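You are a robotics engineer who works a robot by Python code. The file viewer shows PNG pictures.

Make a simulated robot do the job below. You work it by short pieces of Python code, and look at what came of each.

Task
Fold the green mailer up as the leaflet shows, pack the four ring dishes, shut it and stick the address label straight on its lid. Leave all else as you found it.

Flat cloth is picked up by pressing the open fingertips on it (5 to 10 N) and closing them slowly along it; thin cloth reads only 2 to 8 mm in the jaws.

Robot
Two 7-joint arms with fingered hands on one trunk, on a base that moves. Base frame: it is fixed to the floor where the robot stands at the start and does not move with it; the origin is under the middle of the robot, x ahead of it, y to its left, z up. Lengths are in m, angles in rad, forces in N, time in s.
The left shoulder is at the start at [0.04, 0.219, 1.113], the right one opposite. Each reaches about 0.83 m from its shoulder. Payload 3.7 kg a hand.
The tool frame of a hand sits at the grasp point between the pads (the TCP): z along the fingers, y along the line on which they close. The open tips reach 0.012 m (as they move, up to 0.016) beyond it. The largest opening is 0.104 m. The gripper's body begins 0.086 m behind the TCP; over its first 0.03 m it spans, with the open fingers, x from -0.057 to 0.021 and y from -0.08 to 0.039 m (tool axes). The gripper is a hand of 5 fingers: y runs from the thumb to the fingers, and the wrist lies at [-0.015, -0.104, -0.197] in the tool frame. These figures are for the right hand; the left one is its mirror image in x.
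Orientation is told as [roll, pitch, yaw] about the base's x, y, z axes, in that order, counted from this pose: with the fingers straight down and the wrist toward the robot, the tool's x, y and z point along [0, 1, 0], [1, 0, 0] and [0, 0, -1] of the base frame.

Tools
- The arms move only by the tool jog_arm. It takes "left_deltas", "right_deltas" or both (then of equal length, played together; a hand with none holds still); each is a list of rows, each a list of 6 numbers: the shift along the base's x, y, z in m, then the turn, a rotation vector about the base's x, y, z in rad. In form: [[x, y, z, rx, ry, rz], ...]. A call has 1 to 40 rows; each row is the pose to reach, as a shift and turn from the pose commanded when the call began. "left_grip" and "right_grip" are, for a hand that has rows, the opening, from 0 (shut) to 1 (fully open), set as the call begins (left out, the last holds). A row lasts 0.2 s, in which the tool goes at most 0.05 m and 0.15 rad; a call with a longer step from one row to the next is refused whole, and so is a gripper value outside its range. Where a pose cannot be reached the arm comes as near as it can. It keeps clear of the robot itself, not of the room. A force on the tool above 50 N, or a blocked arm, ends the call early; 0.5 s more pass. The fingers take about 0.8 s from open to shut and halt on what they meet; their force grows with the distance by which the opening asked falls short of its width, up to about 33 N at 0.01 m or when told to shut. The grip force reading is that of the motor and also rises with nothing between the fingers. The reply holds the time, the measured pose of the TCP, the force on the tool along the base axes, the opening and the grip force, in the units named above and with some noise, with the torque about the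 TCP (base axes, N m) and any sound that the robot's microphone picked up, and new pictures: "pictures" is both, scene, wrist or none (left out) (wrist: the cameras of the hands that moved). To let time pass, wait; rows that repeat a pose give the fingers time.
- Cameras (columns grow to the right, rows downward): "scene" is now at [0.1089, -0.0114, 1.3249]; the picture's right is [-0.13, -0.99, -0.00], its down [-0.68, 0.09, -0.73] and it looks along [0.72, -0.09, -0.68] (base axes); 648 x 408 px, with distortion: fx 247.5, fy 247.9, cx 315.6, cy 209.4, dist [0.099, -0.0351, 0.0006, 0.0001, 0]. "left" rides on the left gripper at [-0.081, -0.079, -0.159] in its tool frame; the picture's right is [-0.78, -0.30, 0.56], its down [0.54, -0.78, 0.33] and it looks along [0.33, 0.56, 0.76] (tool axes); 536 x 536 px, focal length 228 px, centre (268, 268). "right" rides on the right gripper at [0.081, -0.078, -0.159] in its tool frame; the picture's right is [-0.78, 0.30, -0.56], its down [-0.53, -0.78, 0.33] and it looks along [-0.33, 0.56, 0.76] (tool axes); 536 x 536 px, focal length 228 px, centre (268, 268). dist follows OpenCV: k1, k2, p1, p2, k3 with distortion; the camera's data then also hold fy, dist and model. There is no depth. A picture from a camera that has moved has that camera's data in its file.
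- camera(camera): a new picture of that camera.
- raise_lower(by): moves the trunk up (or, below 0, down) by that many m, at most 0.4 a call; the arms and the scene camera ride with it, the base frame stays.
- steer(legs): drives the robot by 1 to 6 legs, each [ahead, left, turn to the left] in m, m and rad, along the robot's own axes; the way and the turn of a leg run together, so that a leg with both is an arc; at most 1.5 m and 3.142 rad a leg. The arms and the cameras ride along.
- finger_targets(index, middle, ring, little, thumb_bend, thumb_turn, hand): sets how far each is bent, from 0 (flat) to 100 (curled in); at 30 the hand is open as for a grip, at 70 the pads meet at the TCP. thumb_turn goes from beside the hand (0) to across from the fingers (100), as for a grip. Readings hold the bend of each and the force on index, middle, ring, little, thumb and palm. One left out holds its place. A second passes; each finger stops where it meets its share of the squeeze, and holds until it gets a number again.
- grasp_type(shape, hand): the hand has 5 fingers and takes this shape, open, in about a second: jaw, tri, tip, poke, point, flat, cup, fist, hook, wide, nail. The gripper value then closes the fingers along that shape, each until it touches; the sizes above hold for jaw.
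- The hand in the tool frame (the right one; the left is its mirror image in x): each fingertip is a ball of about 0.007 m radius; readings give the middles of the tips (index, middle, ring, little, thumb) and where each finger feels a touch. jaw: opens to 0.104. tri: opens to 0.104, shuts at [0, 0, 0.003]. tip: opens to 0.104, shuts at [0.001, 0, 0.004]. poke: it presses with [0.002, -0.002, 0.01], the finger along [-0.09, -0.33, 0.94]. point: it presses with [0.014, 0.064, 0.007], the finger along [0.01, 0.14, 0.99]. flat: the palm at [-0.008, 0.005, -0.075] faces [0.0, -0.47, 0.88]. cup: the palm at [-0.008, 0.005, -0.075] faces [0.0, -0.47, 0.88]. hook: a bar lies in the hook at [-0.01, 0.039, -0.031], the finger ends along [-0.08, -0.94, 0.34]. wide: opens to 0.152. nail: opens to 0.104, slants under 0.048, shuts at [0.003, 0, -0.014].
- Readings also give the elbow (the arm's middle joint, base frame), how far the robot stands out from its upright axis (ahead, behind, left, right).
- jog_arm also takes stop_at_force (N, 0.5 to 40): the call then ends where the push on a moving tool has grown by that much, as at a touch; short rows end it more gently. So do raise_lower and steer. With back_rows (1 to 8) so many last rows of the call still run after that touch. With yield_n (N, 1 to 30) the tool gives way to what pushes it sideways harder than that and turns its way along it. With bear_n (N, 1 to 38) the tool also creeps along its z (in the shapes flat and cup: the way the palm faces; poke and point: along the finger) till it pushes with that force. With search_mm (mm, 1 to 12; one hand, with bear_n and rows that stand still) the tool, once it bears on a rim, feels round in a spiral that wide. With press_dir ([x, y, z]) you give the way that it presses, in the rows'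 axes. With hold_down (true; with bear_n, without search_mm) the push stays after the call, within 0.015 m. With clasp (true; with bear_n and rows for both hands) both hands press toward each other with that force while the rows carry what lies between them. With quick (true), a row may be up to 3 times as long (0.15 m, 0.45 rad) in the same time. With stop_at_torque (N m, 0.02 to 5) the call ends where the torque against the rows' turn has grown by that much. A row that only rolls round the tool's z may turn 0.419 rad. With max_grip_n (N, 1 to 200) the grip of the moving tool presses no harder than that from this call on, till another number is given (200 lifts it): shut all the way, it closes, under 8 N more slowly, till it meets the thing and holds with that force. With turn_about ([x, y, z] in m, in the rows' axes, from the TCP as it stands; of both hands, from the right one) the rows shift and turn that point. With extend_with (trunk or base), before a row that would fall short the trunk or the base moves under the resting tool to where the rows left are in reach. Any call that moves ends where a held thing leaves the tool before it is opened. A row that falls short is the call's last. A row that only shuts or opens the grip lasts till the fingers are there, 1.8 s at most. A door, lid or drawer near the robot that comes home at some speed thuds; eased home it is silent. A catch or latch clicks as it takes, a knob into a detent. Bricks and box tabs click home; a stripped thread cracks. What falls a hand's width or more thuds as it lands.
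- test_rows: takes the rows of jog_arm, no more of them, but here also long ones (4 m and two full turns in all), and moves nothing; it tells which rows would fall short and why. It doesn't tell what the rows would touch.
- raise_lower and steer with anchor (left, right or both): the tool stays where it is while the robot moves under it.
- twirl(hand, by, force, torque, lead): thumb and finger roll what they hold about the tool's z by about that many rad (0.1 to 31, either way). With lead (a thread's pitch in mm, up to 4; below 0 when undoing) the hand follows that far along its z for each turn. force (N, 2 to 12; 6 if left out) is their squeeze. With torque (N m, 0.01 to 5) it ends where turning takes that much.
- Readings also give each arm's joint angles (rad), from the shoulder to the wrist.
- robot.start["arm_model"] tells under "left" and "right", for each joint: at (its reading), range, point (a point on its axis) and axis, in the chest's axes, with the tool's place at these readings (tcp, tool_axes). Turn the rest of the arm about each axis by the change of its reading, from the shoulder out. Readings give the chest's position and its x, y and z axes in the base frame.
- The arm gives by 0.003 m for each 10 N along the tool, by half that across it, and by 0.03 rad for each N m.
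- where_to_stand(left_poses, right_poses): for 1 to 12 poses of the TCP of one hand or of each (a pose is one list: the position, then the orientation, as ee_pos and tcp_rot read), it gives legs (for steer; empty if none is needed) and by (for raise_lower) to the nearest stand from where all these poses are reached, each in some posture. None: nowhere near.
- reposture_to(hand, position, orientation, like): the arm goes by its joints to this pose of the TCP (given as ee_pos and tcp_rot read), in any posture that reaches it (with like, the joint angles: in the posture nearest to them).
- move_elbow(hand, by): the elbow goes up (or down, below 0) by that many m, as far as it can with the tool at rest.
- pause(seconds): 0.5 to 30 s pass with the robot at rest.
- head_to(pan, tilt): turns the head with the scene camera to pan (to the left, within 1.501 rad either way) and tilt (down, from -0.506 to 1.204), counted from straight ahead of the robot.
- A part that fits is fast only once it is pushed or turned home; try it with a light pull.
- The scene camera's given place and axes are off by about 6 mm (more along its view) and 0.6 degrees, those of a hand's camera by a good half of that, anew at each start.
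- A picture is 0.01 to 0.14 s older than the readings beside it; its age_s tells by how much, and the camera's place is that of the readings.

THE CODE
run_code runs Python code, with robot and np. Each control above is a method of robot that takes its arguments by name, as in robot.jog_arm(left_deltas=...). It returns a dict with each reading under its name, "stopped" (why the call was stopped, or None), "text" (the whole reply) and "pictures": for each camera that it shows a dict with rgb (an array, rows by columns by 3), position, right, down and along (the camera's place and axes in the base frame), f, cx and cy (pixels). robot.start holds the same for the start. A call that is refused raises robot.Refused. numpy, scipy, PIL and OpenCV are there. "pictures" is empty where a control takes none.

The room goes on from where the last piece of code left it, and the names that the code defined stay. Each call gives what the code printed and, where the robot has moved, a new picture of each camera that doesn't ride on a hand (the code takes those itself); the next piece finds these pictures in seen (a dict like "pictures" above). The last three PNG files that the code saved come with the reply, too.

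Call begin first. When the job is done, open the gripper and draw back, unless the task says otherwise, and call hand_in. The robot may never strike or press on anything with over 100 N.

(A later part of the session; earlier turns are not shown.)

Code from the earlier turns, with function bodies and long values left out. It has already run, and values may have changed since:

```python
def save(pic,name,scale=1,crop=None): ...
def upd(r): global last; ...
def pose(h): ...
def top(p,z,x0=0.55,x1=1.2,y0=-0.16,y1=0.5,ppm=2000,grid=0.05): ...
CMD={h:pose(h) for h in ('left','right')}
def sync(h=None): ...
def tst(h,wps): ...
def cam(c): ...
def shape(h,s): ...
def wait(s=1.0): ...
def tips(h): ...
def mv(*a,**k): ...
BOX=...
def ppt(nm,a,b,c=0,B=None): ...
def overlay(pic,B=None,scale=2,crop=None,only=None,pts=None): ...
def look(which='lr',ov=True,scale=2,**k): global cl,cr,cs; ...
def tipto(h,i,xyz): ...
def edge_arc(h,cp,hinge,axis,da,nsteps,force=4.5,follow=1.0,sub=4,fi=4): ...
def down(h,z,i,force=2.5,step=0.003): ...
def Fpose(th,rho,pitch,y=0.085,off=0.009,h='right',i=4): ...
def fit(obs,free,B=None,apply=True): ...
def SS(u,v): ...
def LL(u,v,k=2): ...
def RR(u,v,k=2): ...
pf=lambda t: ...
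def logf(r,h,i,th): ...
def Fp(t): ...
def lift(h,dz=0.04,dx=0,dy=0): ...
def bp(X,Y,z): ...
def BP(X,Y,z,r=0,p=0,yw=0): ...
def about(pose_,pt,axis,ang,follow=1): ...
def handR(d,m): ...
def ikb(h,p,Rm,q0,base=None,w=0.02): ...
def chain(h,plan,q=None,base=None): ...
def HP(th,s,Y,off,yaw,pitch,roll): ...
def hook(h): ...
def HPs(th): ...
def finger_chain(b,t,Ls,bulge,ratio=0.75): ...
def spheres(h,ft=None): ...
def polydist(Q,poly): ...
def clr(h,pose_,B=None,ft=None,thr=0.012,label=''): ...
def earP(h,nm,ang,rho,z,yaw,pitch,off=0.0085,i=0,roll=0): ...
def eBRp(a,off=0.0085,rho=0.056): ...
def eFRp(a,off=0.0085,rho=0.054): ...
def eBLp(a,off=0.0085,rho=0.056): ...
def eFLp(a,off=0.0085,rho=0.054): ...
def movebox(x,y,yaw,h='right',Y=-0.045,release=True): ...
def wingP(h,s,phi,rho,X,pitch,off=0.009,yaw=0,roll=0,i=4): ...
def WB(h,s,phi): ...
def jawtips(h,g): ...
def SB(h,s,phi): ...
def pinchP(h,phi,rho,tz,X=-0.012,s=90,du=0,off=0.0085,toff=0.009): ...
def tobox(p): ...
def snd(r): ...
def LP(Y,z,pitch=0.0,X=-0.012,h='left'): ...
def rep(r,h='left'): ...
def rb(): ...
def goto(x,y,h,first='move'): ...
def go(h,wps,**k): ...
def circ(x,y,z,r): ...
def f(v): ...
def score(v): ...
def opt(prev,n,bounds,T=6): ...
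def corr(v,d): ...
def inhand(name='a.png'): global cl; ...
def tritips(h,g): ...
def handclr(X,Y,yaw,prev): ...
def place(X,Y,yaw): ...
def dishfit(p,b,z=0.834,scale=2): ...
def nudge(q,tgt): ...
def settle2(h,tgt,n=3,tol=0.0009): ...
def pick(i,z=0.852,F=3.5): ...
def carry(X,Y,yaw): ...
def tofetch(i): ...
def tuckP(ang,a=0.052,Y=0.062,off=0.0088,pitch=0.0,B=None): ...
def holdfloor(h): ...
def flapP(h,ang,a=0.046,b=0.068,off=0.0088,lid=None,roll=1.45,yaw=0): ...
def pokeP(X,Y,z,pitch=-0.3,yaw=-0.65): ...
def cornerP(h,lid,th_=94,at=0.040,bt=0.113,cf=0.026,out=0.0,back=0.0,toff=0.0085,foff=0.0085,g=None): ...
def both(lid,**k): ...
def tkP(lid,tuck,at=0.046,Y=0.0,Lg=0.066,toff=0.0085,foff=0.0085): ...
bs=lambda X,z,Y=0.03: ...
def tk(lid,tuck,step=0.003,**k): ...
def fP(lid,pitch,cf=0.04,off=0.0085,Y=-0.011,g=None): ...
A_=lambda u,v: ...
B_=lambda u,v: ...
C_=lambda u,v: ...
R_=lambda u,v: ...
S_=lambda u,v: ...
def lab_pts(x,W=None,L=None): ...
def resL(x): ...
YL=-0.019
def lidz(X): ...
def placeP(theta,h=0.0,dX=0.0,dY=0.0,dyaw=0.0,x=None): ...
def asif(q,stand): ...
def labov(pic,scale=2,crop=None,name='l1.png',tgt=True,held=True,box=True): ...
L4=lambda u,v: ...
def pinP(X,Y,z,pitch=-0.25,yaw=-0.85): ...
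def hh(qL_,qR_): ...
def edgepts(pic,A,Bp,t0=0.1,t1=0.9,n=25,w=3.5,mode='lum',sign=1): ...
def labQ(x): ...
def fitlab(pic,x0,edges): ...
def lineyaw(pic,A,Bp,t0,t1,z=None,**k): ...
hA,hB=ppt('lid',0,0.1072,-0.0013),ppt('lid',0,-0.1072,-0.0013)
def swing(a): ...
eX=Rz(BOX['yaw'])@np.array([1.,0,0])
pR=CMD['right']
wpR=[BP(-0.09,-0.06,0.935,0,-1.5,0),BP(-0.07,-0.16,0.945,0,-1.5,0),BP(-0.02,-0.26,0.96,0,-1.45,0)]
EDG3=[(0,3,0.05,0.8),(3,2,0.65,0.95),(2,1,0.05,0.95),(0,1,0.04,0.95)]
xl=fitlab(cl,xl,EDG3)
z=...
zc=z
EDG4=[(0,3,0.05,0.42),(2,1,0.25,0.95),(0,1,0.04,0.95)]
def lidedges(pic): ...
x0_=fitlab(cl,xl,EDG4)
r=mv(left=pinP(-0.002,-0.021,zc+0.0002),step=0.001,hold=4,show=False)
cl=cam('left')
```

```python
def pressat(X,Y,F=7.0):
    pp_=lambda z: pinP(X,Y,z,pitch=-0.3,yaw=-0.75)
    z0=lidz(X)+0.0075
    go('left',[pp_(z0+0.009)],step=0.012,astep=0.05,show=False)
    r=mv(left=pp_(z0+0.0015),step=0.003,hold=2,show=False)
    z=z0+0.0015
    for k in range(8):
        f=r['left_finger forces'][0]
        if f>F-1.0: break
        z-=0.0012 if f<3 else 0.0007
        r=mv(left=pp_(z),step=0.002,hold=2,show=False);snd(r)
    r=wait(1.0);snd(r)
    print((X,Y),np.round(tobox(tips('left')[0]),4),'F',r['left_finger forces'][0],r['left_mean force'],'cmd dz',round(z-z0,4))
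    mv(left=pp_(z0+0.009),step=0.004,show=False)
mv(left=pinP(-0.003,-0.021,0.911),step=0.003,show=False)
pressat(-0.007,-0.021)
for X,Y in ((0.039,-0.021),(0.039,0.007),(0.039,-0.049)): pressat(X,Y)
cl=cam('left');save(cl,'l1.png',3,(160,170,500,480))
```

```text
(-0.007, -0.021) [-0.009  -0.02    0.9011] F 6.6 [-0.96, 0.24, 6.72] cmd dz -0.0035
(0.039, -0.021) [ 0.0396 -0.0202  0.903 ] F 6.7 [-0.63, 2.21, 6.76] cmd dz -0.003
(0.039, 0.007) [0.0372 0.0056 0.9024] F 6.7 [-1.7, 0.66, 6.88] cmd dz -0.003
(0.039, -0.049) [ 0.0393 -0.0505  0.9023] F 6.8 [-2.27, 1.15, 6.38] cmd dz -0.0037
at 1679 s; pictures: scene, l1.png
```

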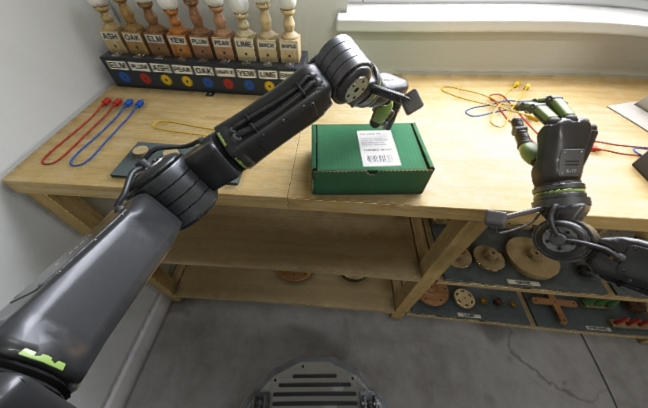

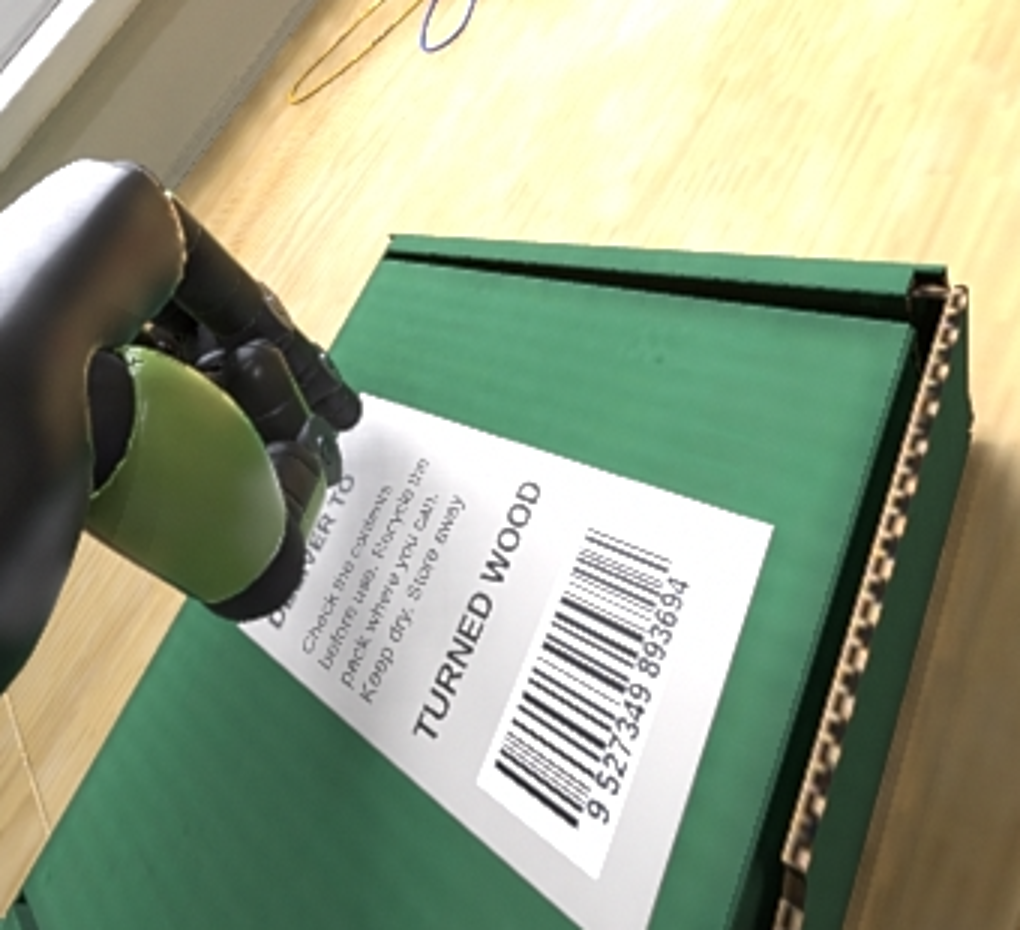

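```python
for X,Y in ((-0.007,-0.049),(-0.051,-0.049),(-0.051,-0.021),(-0.051,0.006),(-0.007,0.007)): pressat(X,Y)
pressat(-0.007,-0.021,F=10)
go('left',[pinP(0.0,0.0,0.94,pitch=-0.3,yaw=-0.75),BP(0.06,0.10,0.96,0,0.0,-1.15)],step=0.015,astep=0.06,hold=3)
cl=cam('left');save(cl,'l1.png',4,(230,90,530,390))
cs=cam('scene');save(cs,'s1.png',8,(295,105,455,215))
xl=fitlab(cl,xl,[(0,3,0.05,0.95),(3,2,0.05,0.95),(2,1,0.05,0.95),(0,1,0.05,0.95)])
print('hinge',lineyaw(cl,hA,hB,0.2,0.95,mode='red'),'front',lidedges(cl))
save(top(cl,0.894,0.58,0.79,0.12,0.42,3500,0),'r1.png')
```

```text
(-0.007, -0.049) [-0.0069 -0.049   0.9004] F 6.5 [0.32, -0.38, 7.01] cmd dz -0.0035
(-0.051, -0.049) [-0.0502 -0.0504  0.8987] F 6.5 [1.38, 0.25, 7.06] cmd dz -0.0044
(-0.051, -0.021) [-0.0495 -0.0207  0.8979] F 7.2 [0.89, -0.92, 7.06] cmd dz -0.0049
(-0.051, 0.006) [-0.0587  0.0093  0.8992] F 7.3 [-1.11, 0.85, 7.26] cmd dz -0.0049
(-0.007, 0.007) [-0.0075  0.0056  0.9006] F 6.7 [-1.8, 1.22, 6.51] cmd dz -0.0035
(-0.007, -0.021) [-0.0095 -0.0208  0.8995] F 9.7 [3.07, -1.4, 9.76] cmd dz -0.0049
t=1739.3 stopped=None
 left p=[0.7318 0.3721 0.9589] rpy=[-0.001 -0.001 -1.055] F=[ 0.7 -0.1  1.1] w=0.0001
label farX,Y,yaw,theta [ 0.051  -0.0204  0.0063 -0.0169] rms 0.29 [25, 25, 25, 25]
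hinge (array([ 0.0771, -0.0167]), np.float64(-0.0062), 25) front (array([-0.0767, -0.0003]), np.float64(-0.0063), 23)
at 1739 s; pictures: scene, l1.png, s1.png, r1.png
```

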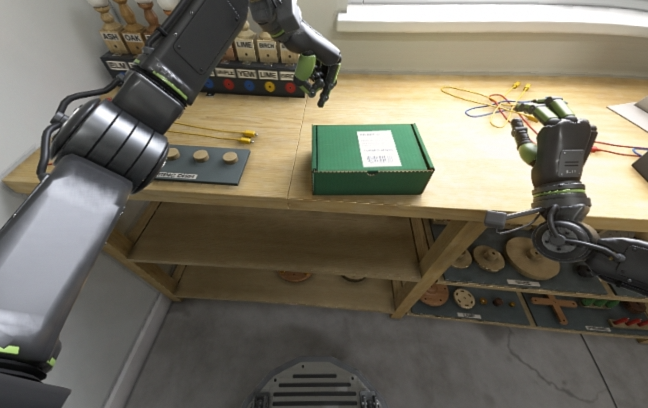

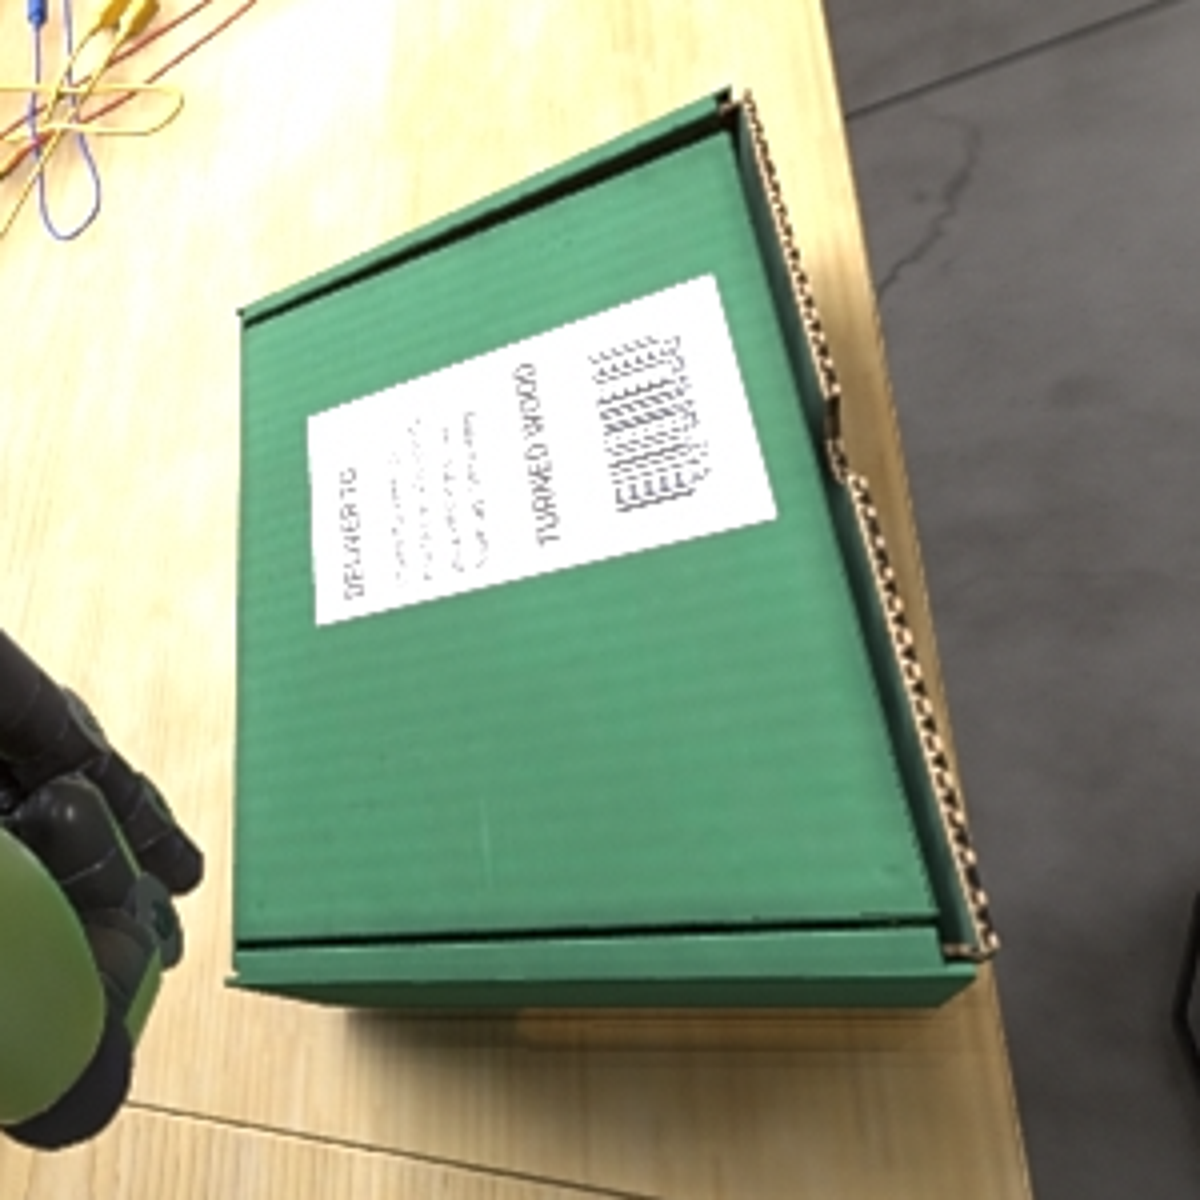

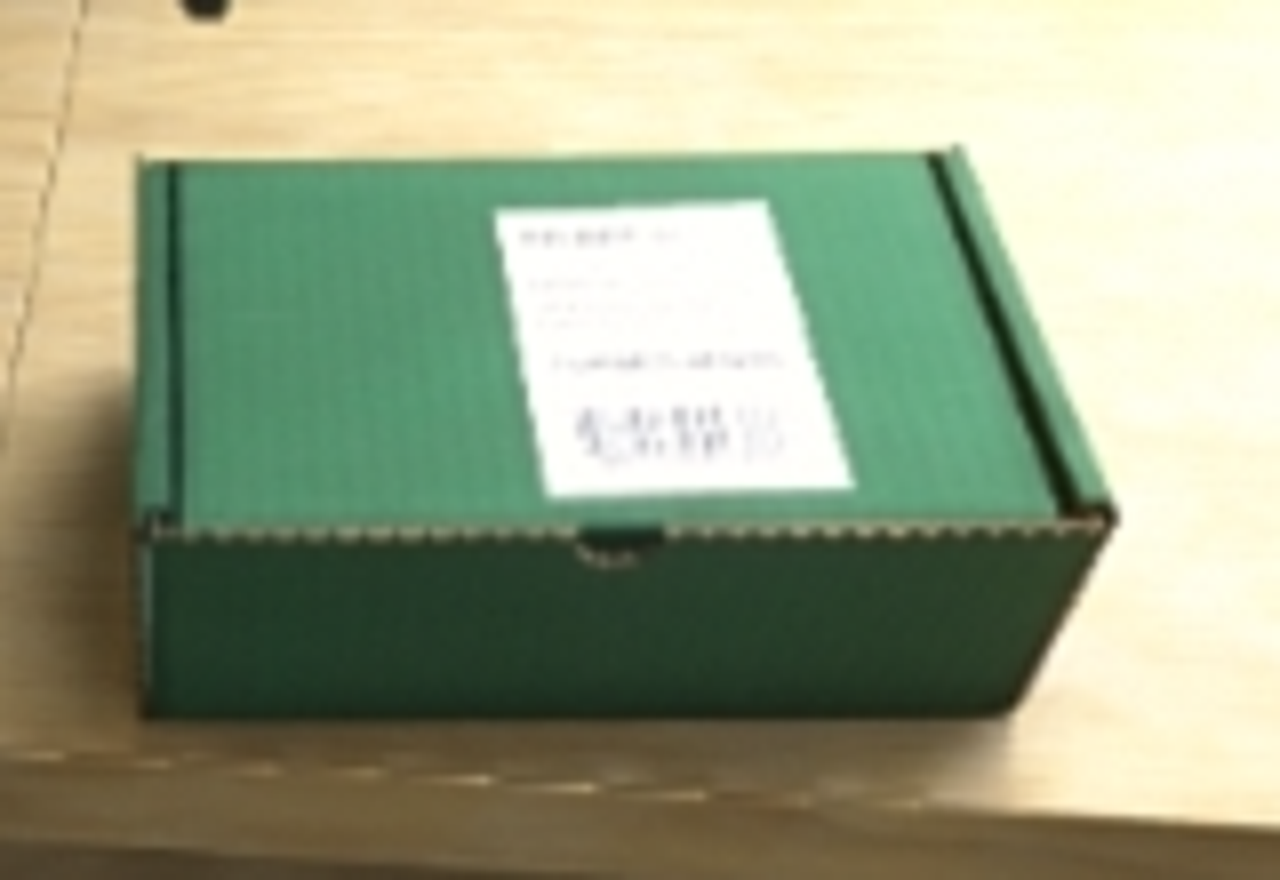

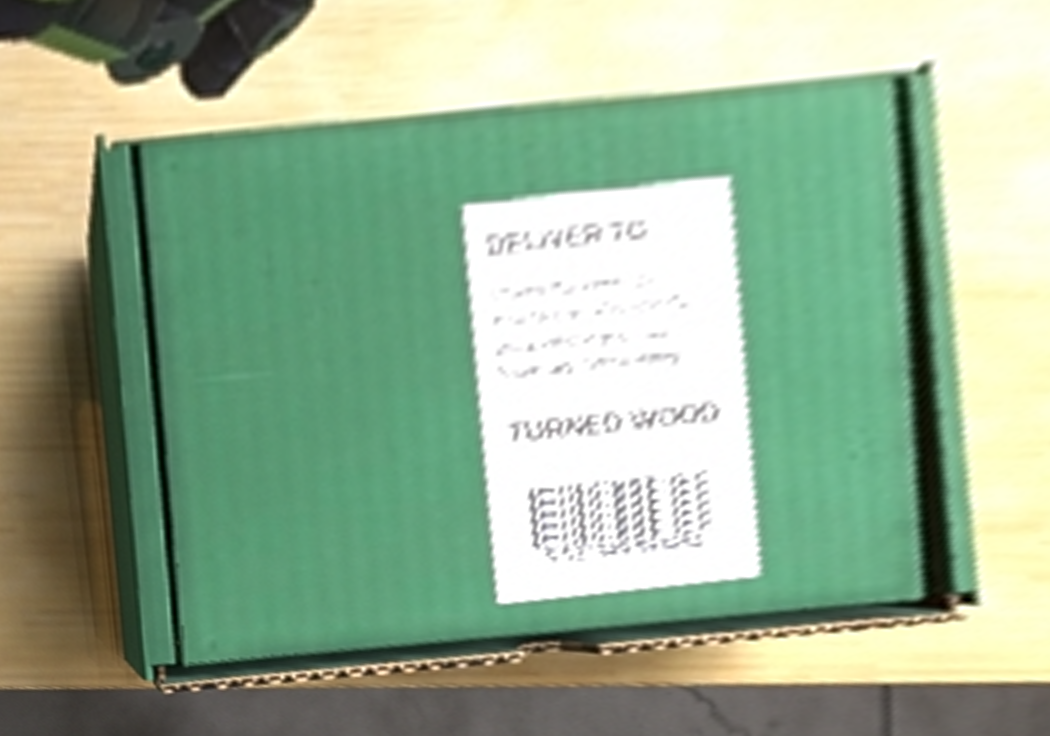

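```python
S8=lambda u,v:(cs,295+u/8-0.5,105+v/8-0.5)
obs=[L4(990,952)+('F',0.073,-0.1152),L4(745,92)+('F',0.073,0.1152),L4(228,984)+('sL',0.074,-0.077),L4(975,975)+('sL',0.074,0.077),L4(938,1007)+('base',-0.077,0.118),
     L4(238,940)+('lid',0,0.1072),L4(243,327)+('lid',0,-0.1072),L4(936,913)+('lid',0.15,0.1072),L4(727,128)+('lid',0.15,-0.1072),
     S8(142,718)+('base',-0.077,0.118),S8(1012,714)+('base',-0.077,-0.118),S8(1110,522)+('F',0.073,0.1152),S8(138,155)+('sL',0.074,-0.077),S8(960,143)+('sR',0.074,0.077)]
fit(obs,['x','y','yaw','F','B','lid'])
go('left',[BP(0.04,0.22,1.05,0,-0.2,-1.1)],step=0.02,astep=0.06,hold=1)
shape('left','jaw');shape('right','jaw')
r=mv(left=CMD['left'],right=(CMD['right'][0]+np.array([0.03,0,0.05]),CMD['right'][1]),lg=1.0,rg=1.0,step=0.015,hold=6,max_grip_n=200)
wait(10)
look('ls',False)
```

```text
{'x': np.float64(0.6829), 'y': np.float64(0.267), 'yaw': np.float64(0.0885), 'F': np.float64(88.0678), 'B': np.float64(90.7492), 'lid': np.float64(90.0549)} res [-0.1  0.8  0.3 -0.2  0.4 -0.6  0.5 -1.  -0.8 -0.3 -0.7  0.2  0.   1.7  0.4  0.3  0.4 -0.   0.3 -0.1 -0.  -0.2 -0.5 -0.5  0.7 -0.4  0.3 -0.4]
t=1741.5 stopped=None
 left p=[0.7026 0.4899 1.0502] rpy=[ 0.001 -0.202 -1.011] F=[-0.3  0.  -0.4] w=0.0001
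left jaw [[-0.0035, 0.0561, 0.0033], [0.0115, 0.0522, 0.005], [0.0277, 0.0506, 0.002], [0.0447, 0.0498, -0.0146], [-0.0012, -0.0573, 0.002]] [32.0, 35.0, 37.0, 39.0, 34.0, 97.0]
right jaw [[0.0057, 0.0559, 0.0037], [-0.0105, 0.0535, 0.0053], [-0.0278, 0.0497, 0.0022], [-0.0414, 0.045, -0.0128], [-0.0004, -0.0581, 0.0019]] [32.0, 34.0, 37.0, 43.0, 33.0, 97.0]
t=1745.5 stopped=None
 left p=[0.7025 0.4899 1.05  ] rpy=[ 0.001 -0.2   -1.011] F=[-0.6 -0.9  0.3] w=0.1029
 right p=[0.7156 0.007  1.0098] rpy=[ 0.011 -1.442  0.081] F=[-0.1 -0.2 -0.4] w=0.1027
at 1756 s; pictures: scene, l1.png, s1.png
```

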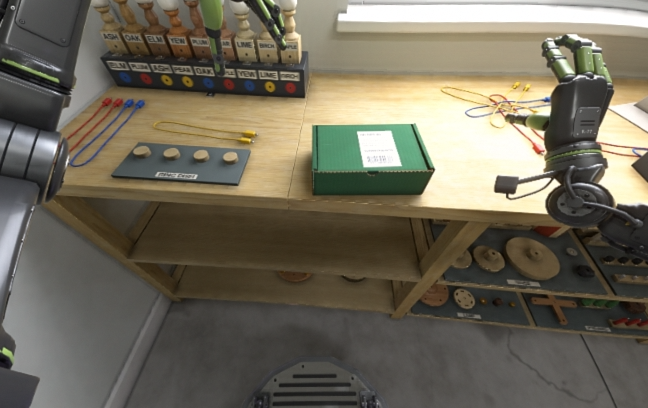

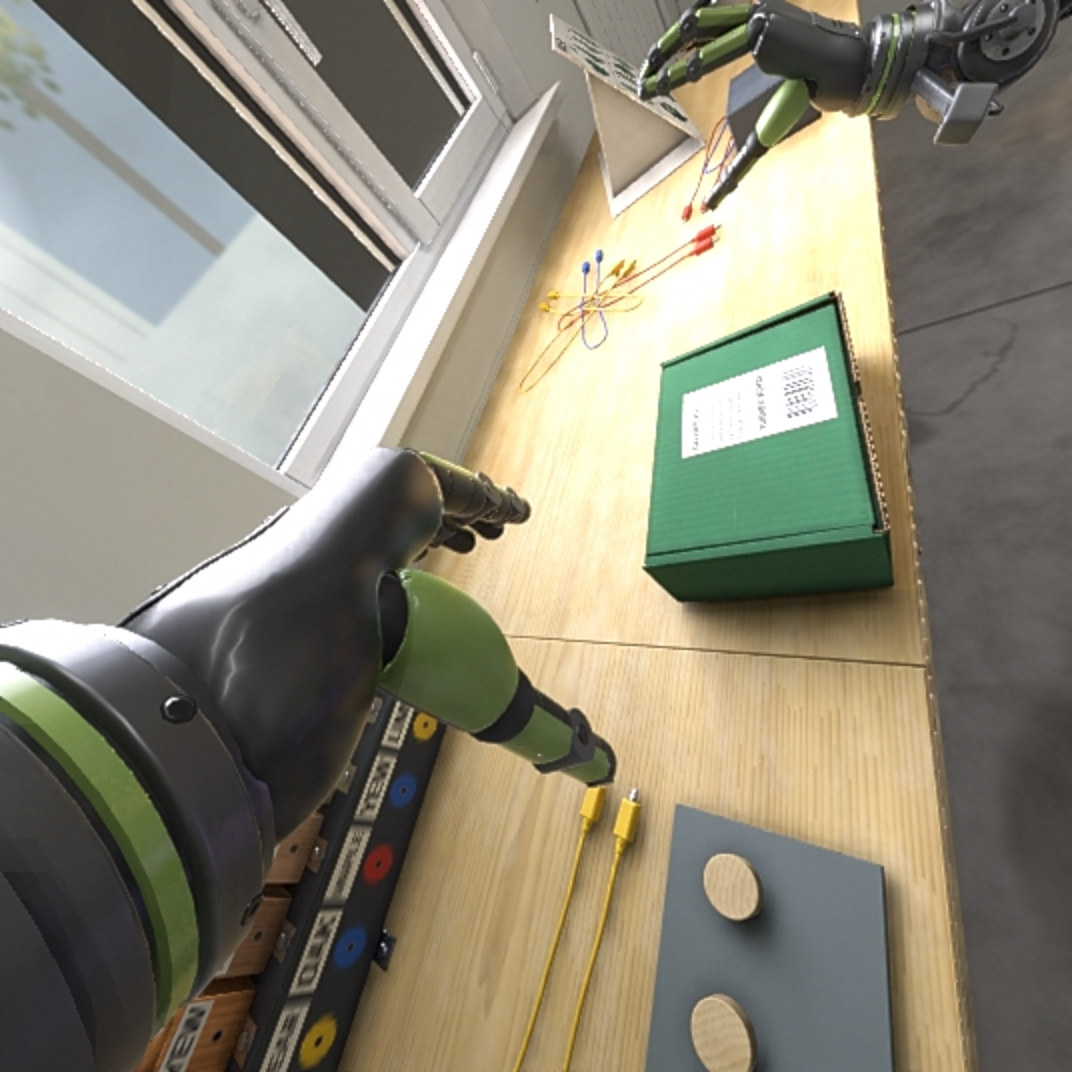

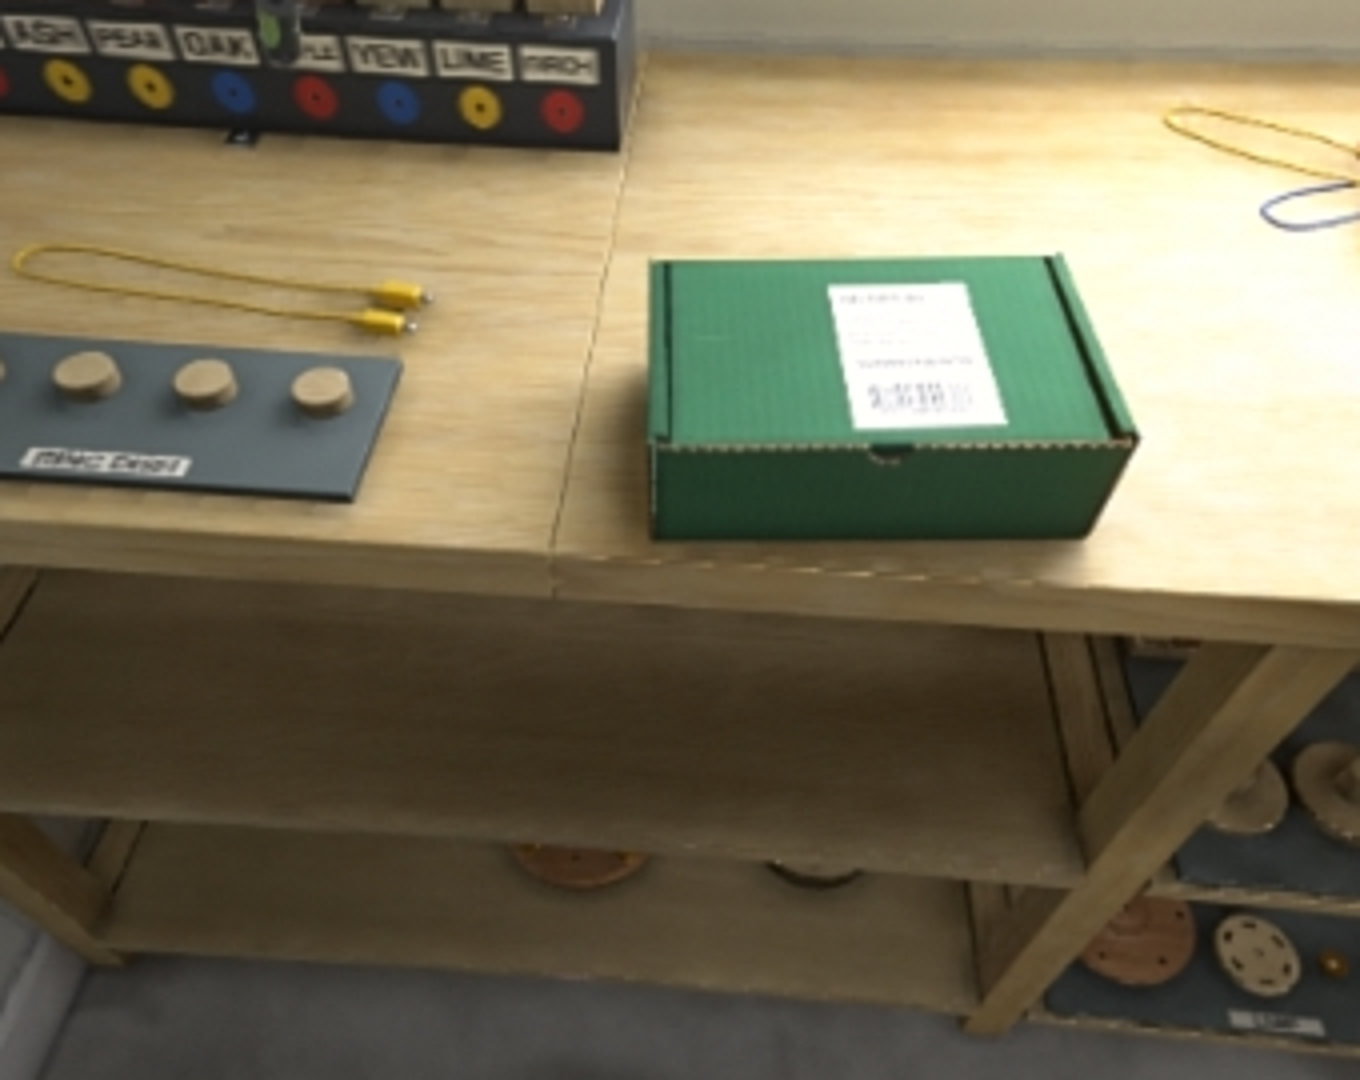

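```python
r=upd(robot.steer(legs=[[-0.25,-0.1,0.0]]));sync();print(r['stopped'],rb());snd(r)
r=upd(robot.raise_lower(by=0.1));sync()
r=upd(robot.head_to(pan=-0.2,tilt=0.55));wait(3)
cs=cam('scene');save(cs,'s1.png',3,(60,40,648,330));print(pose('left')[0],pose('right')[0])
```

```text
None [-0.1155  0.2149  0.089 ]
[0.4619 0.3682 1.1493] [ 0.4765 -0.1167  1.1106]
at 1764 s; pictures: scene, s1.png
```

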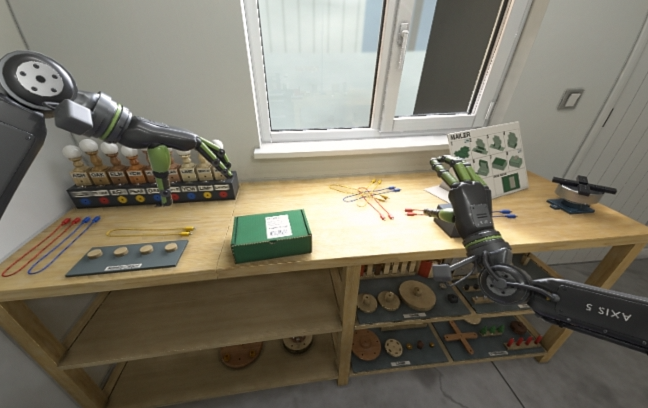

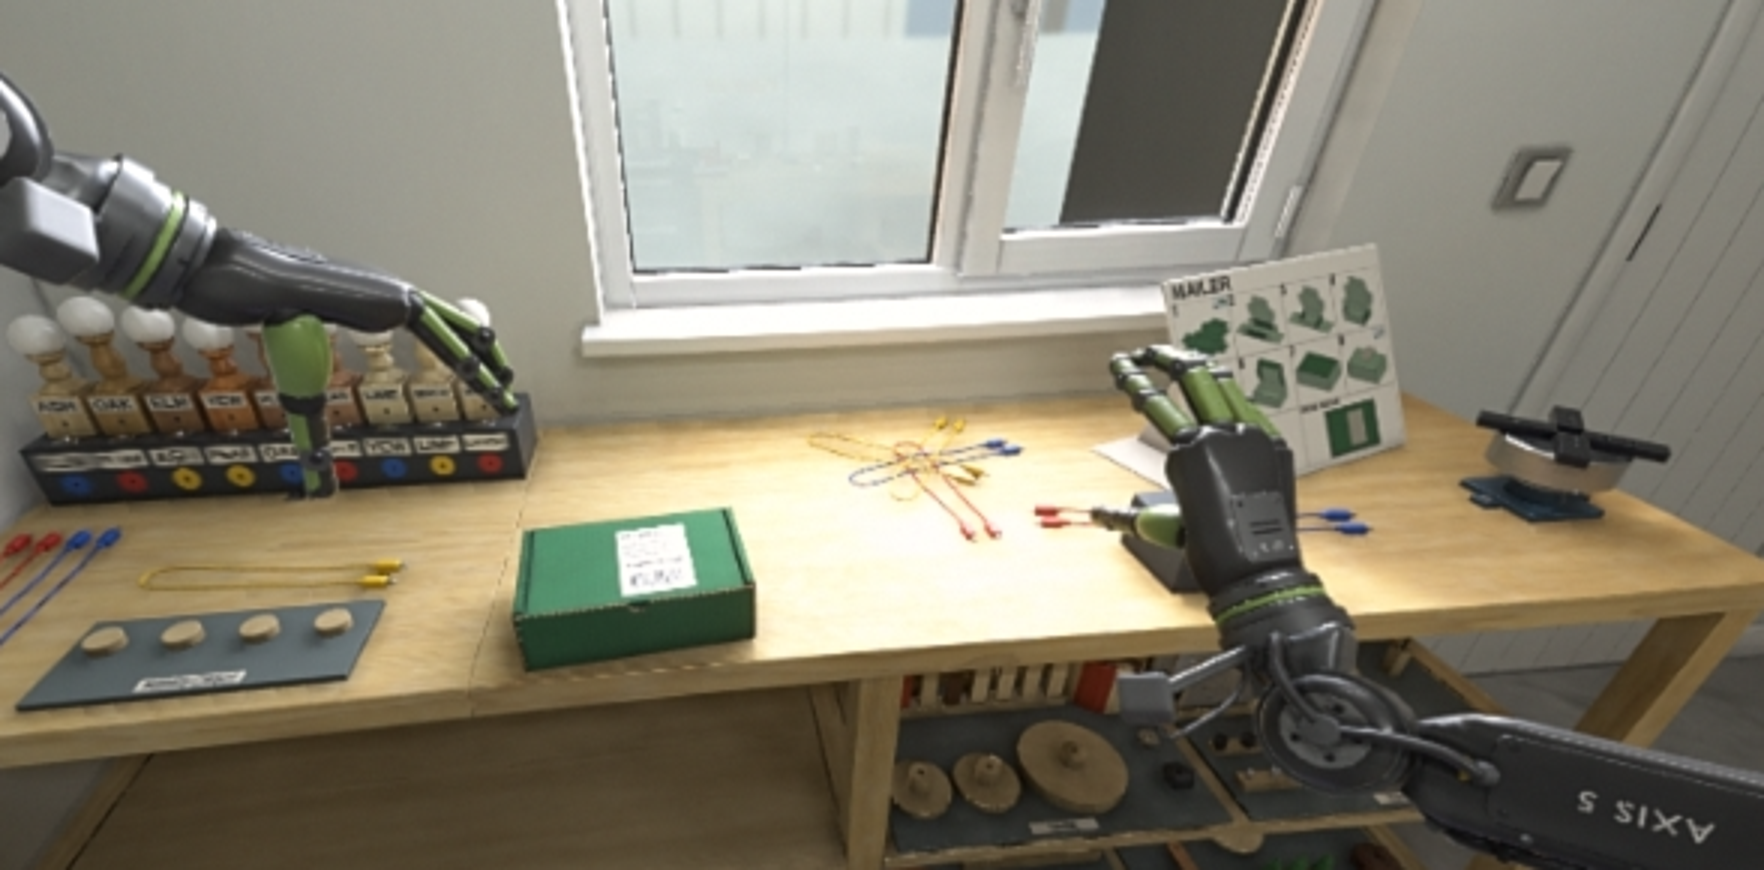

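Request:
hand_in()

```text
Handed in.
```

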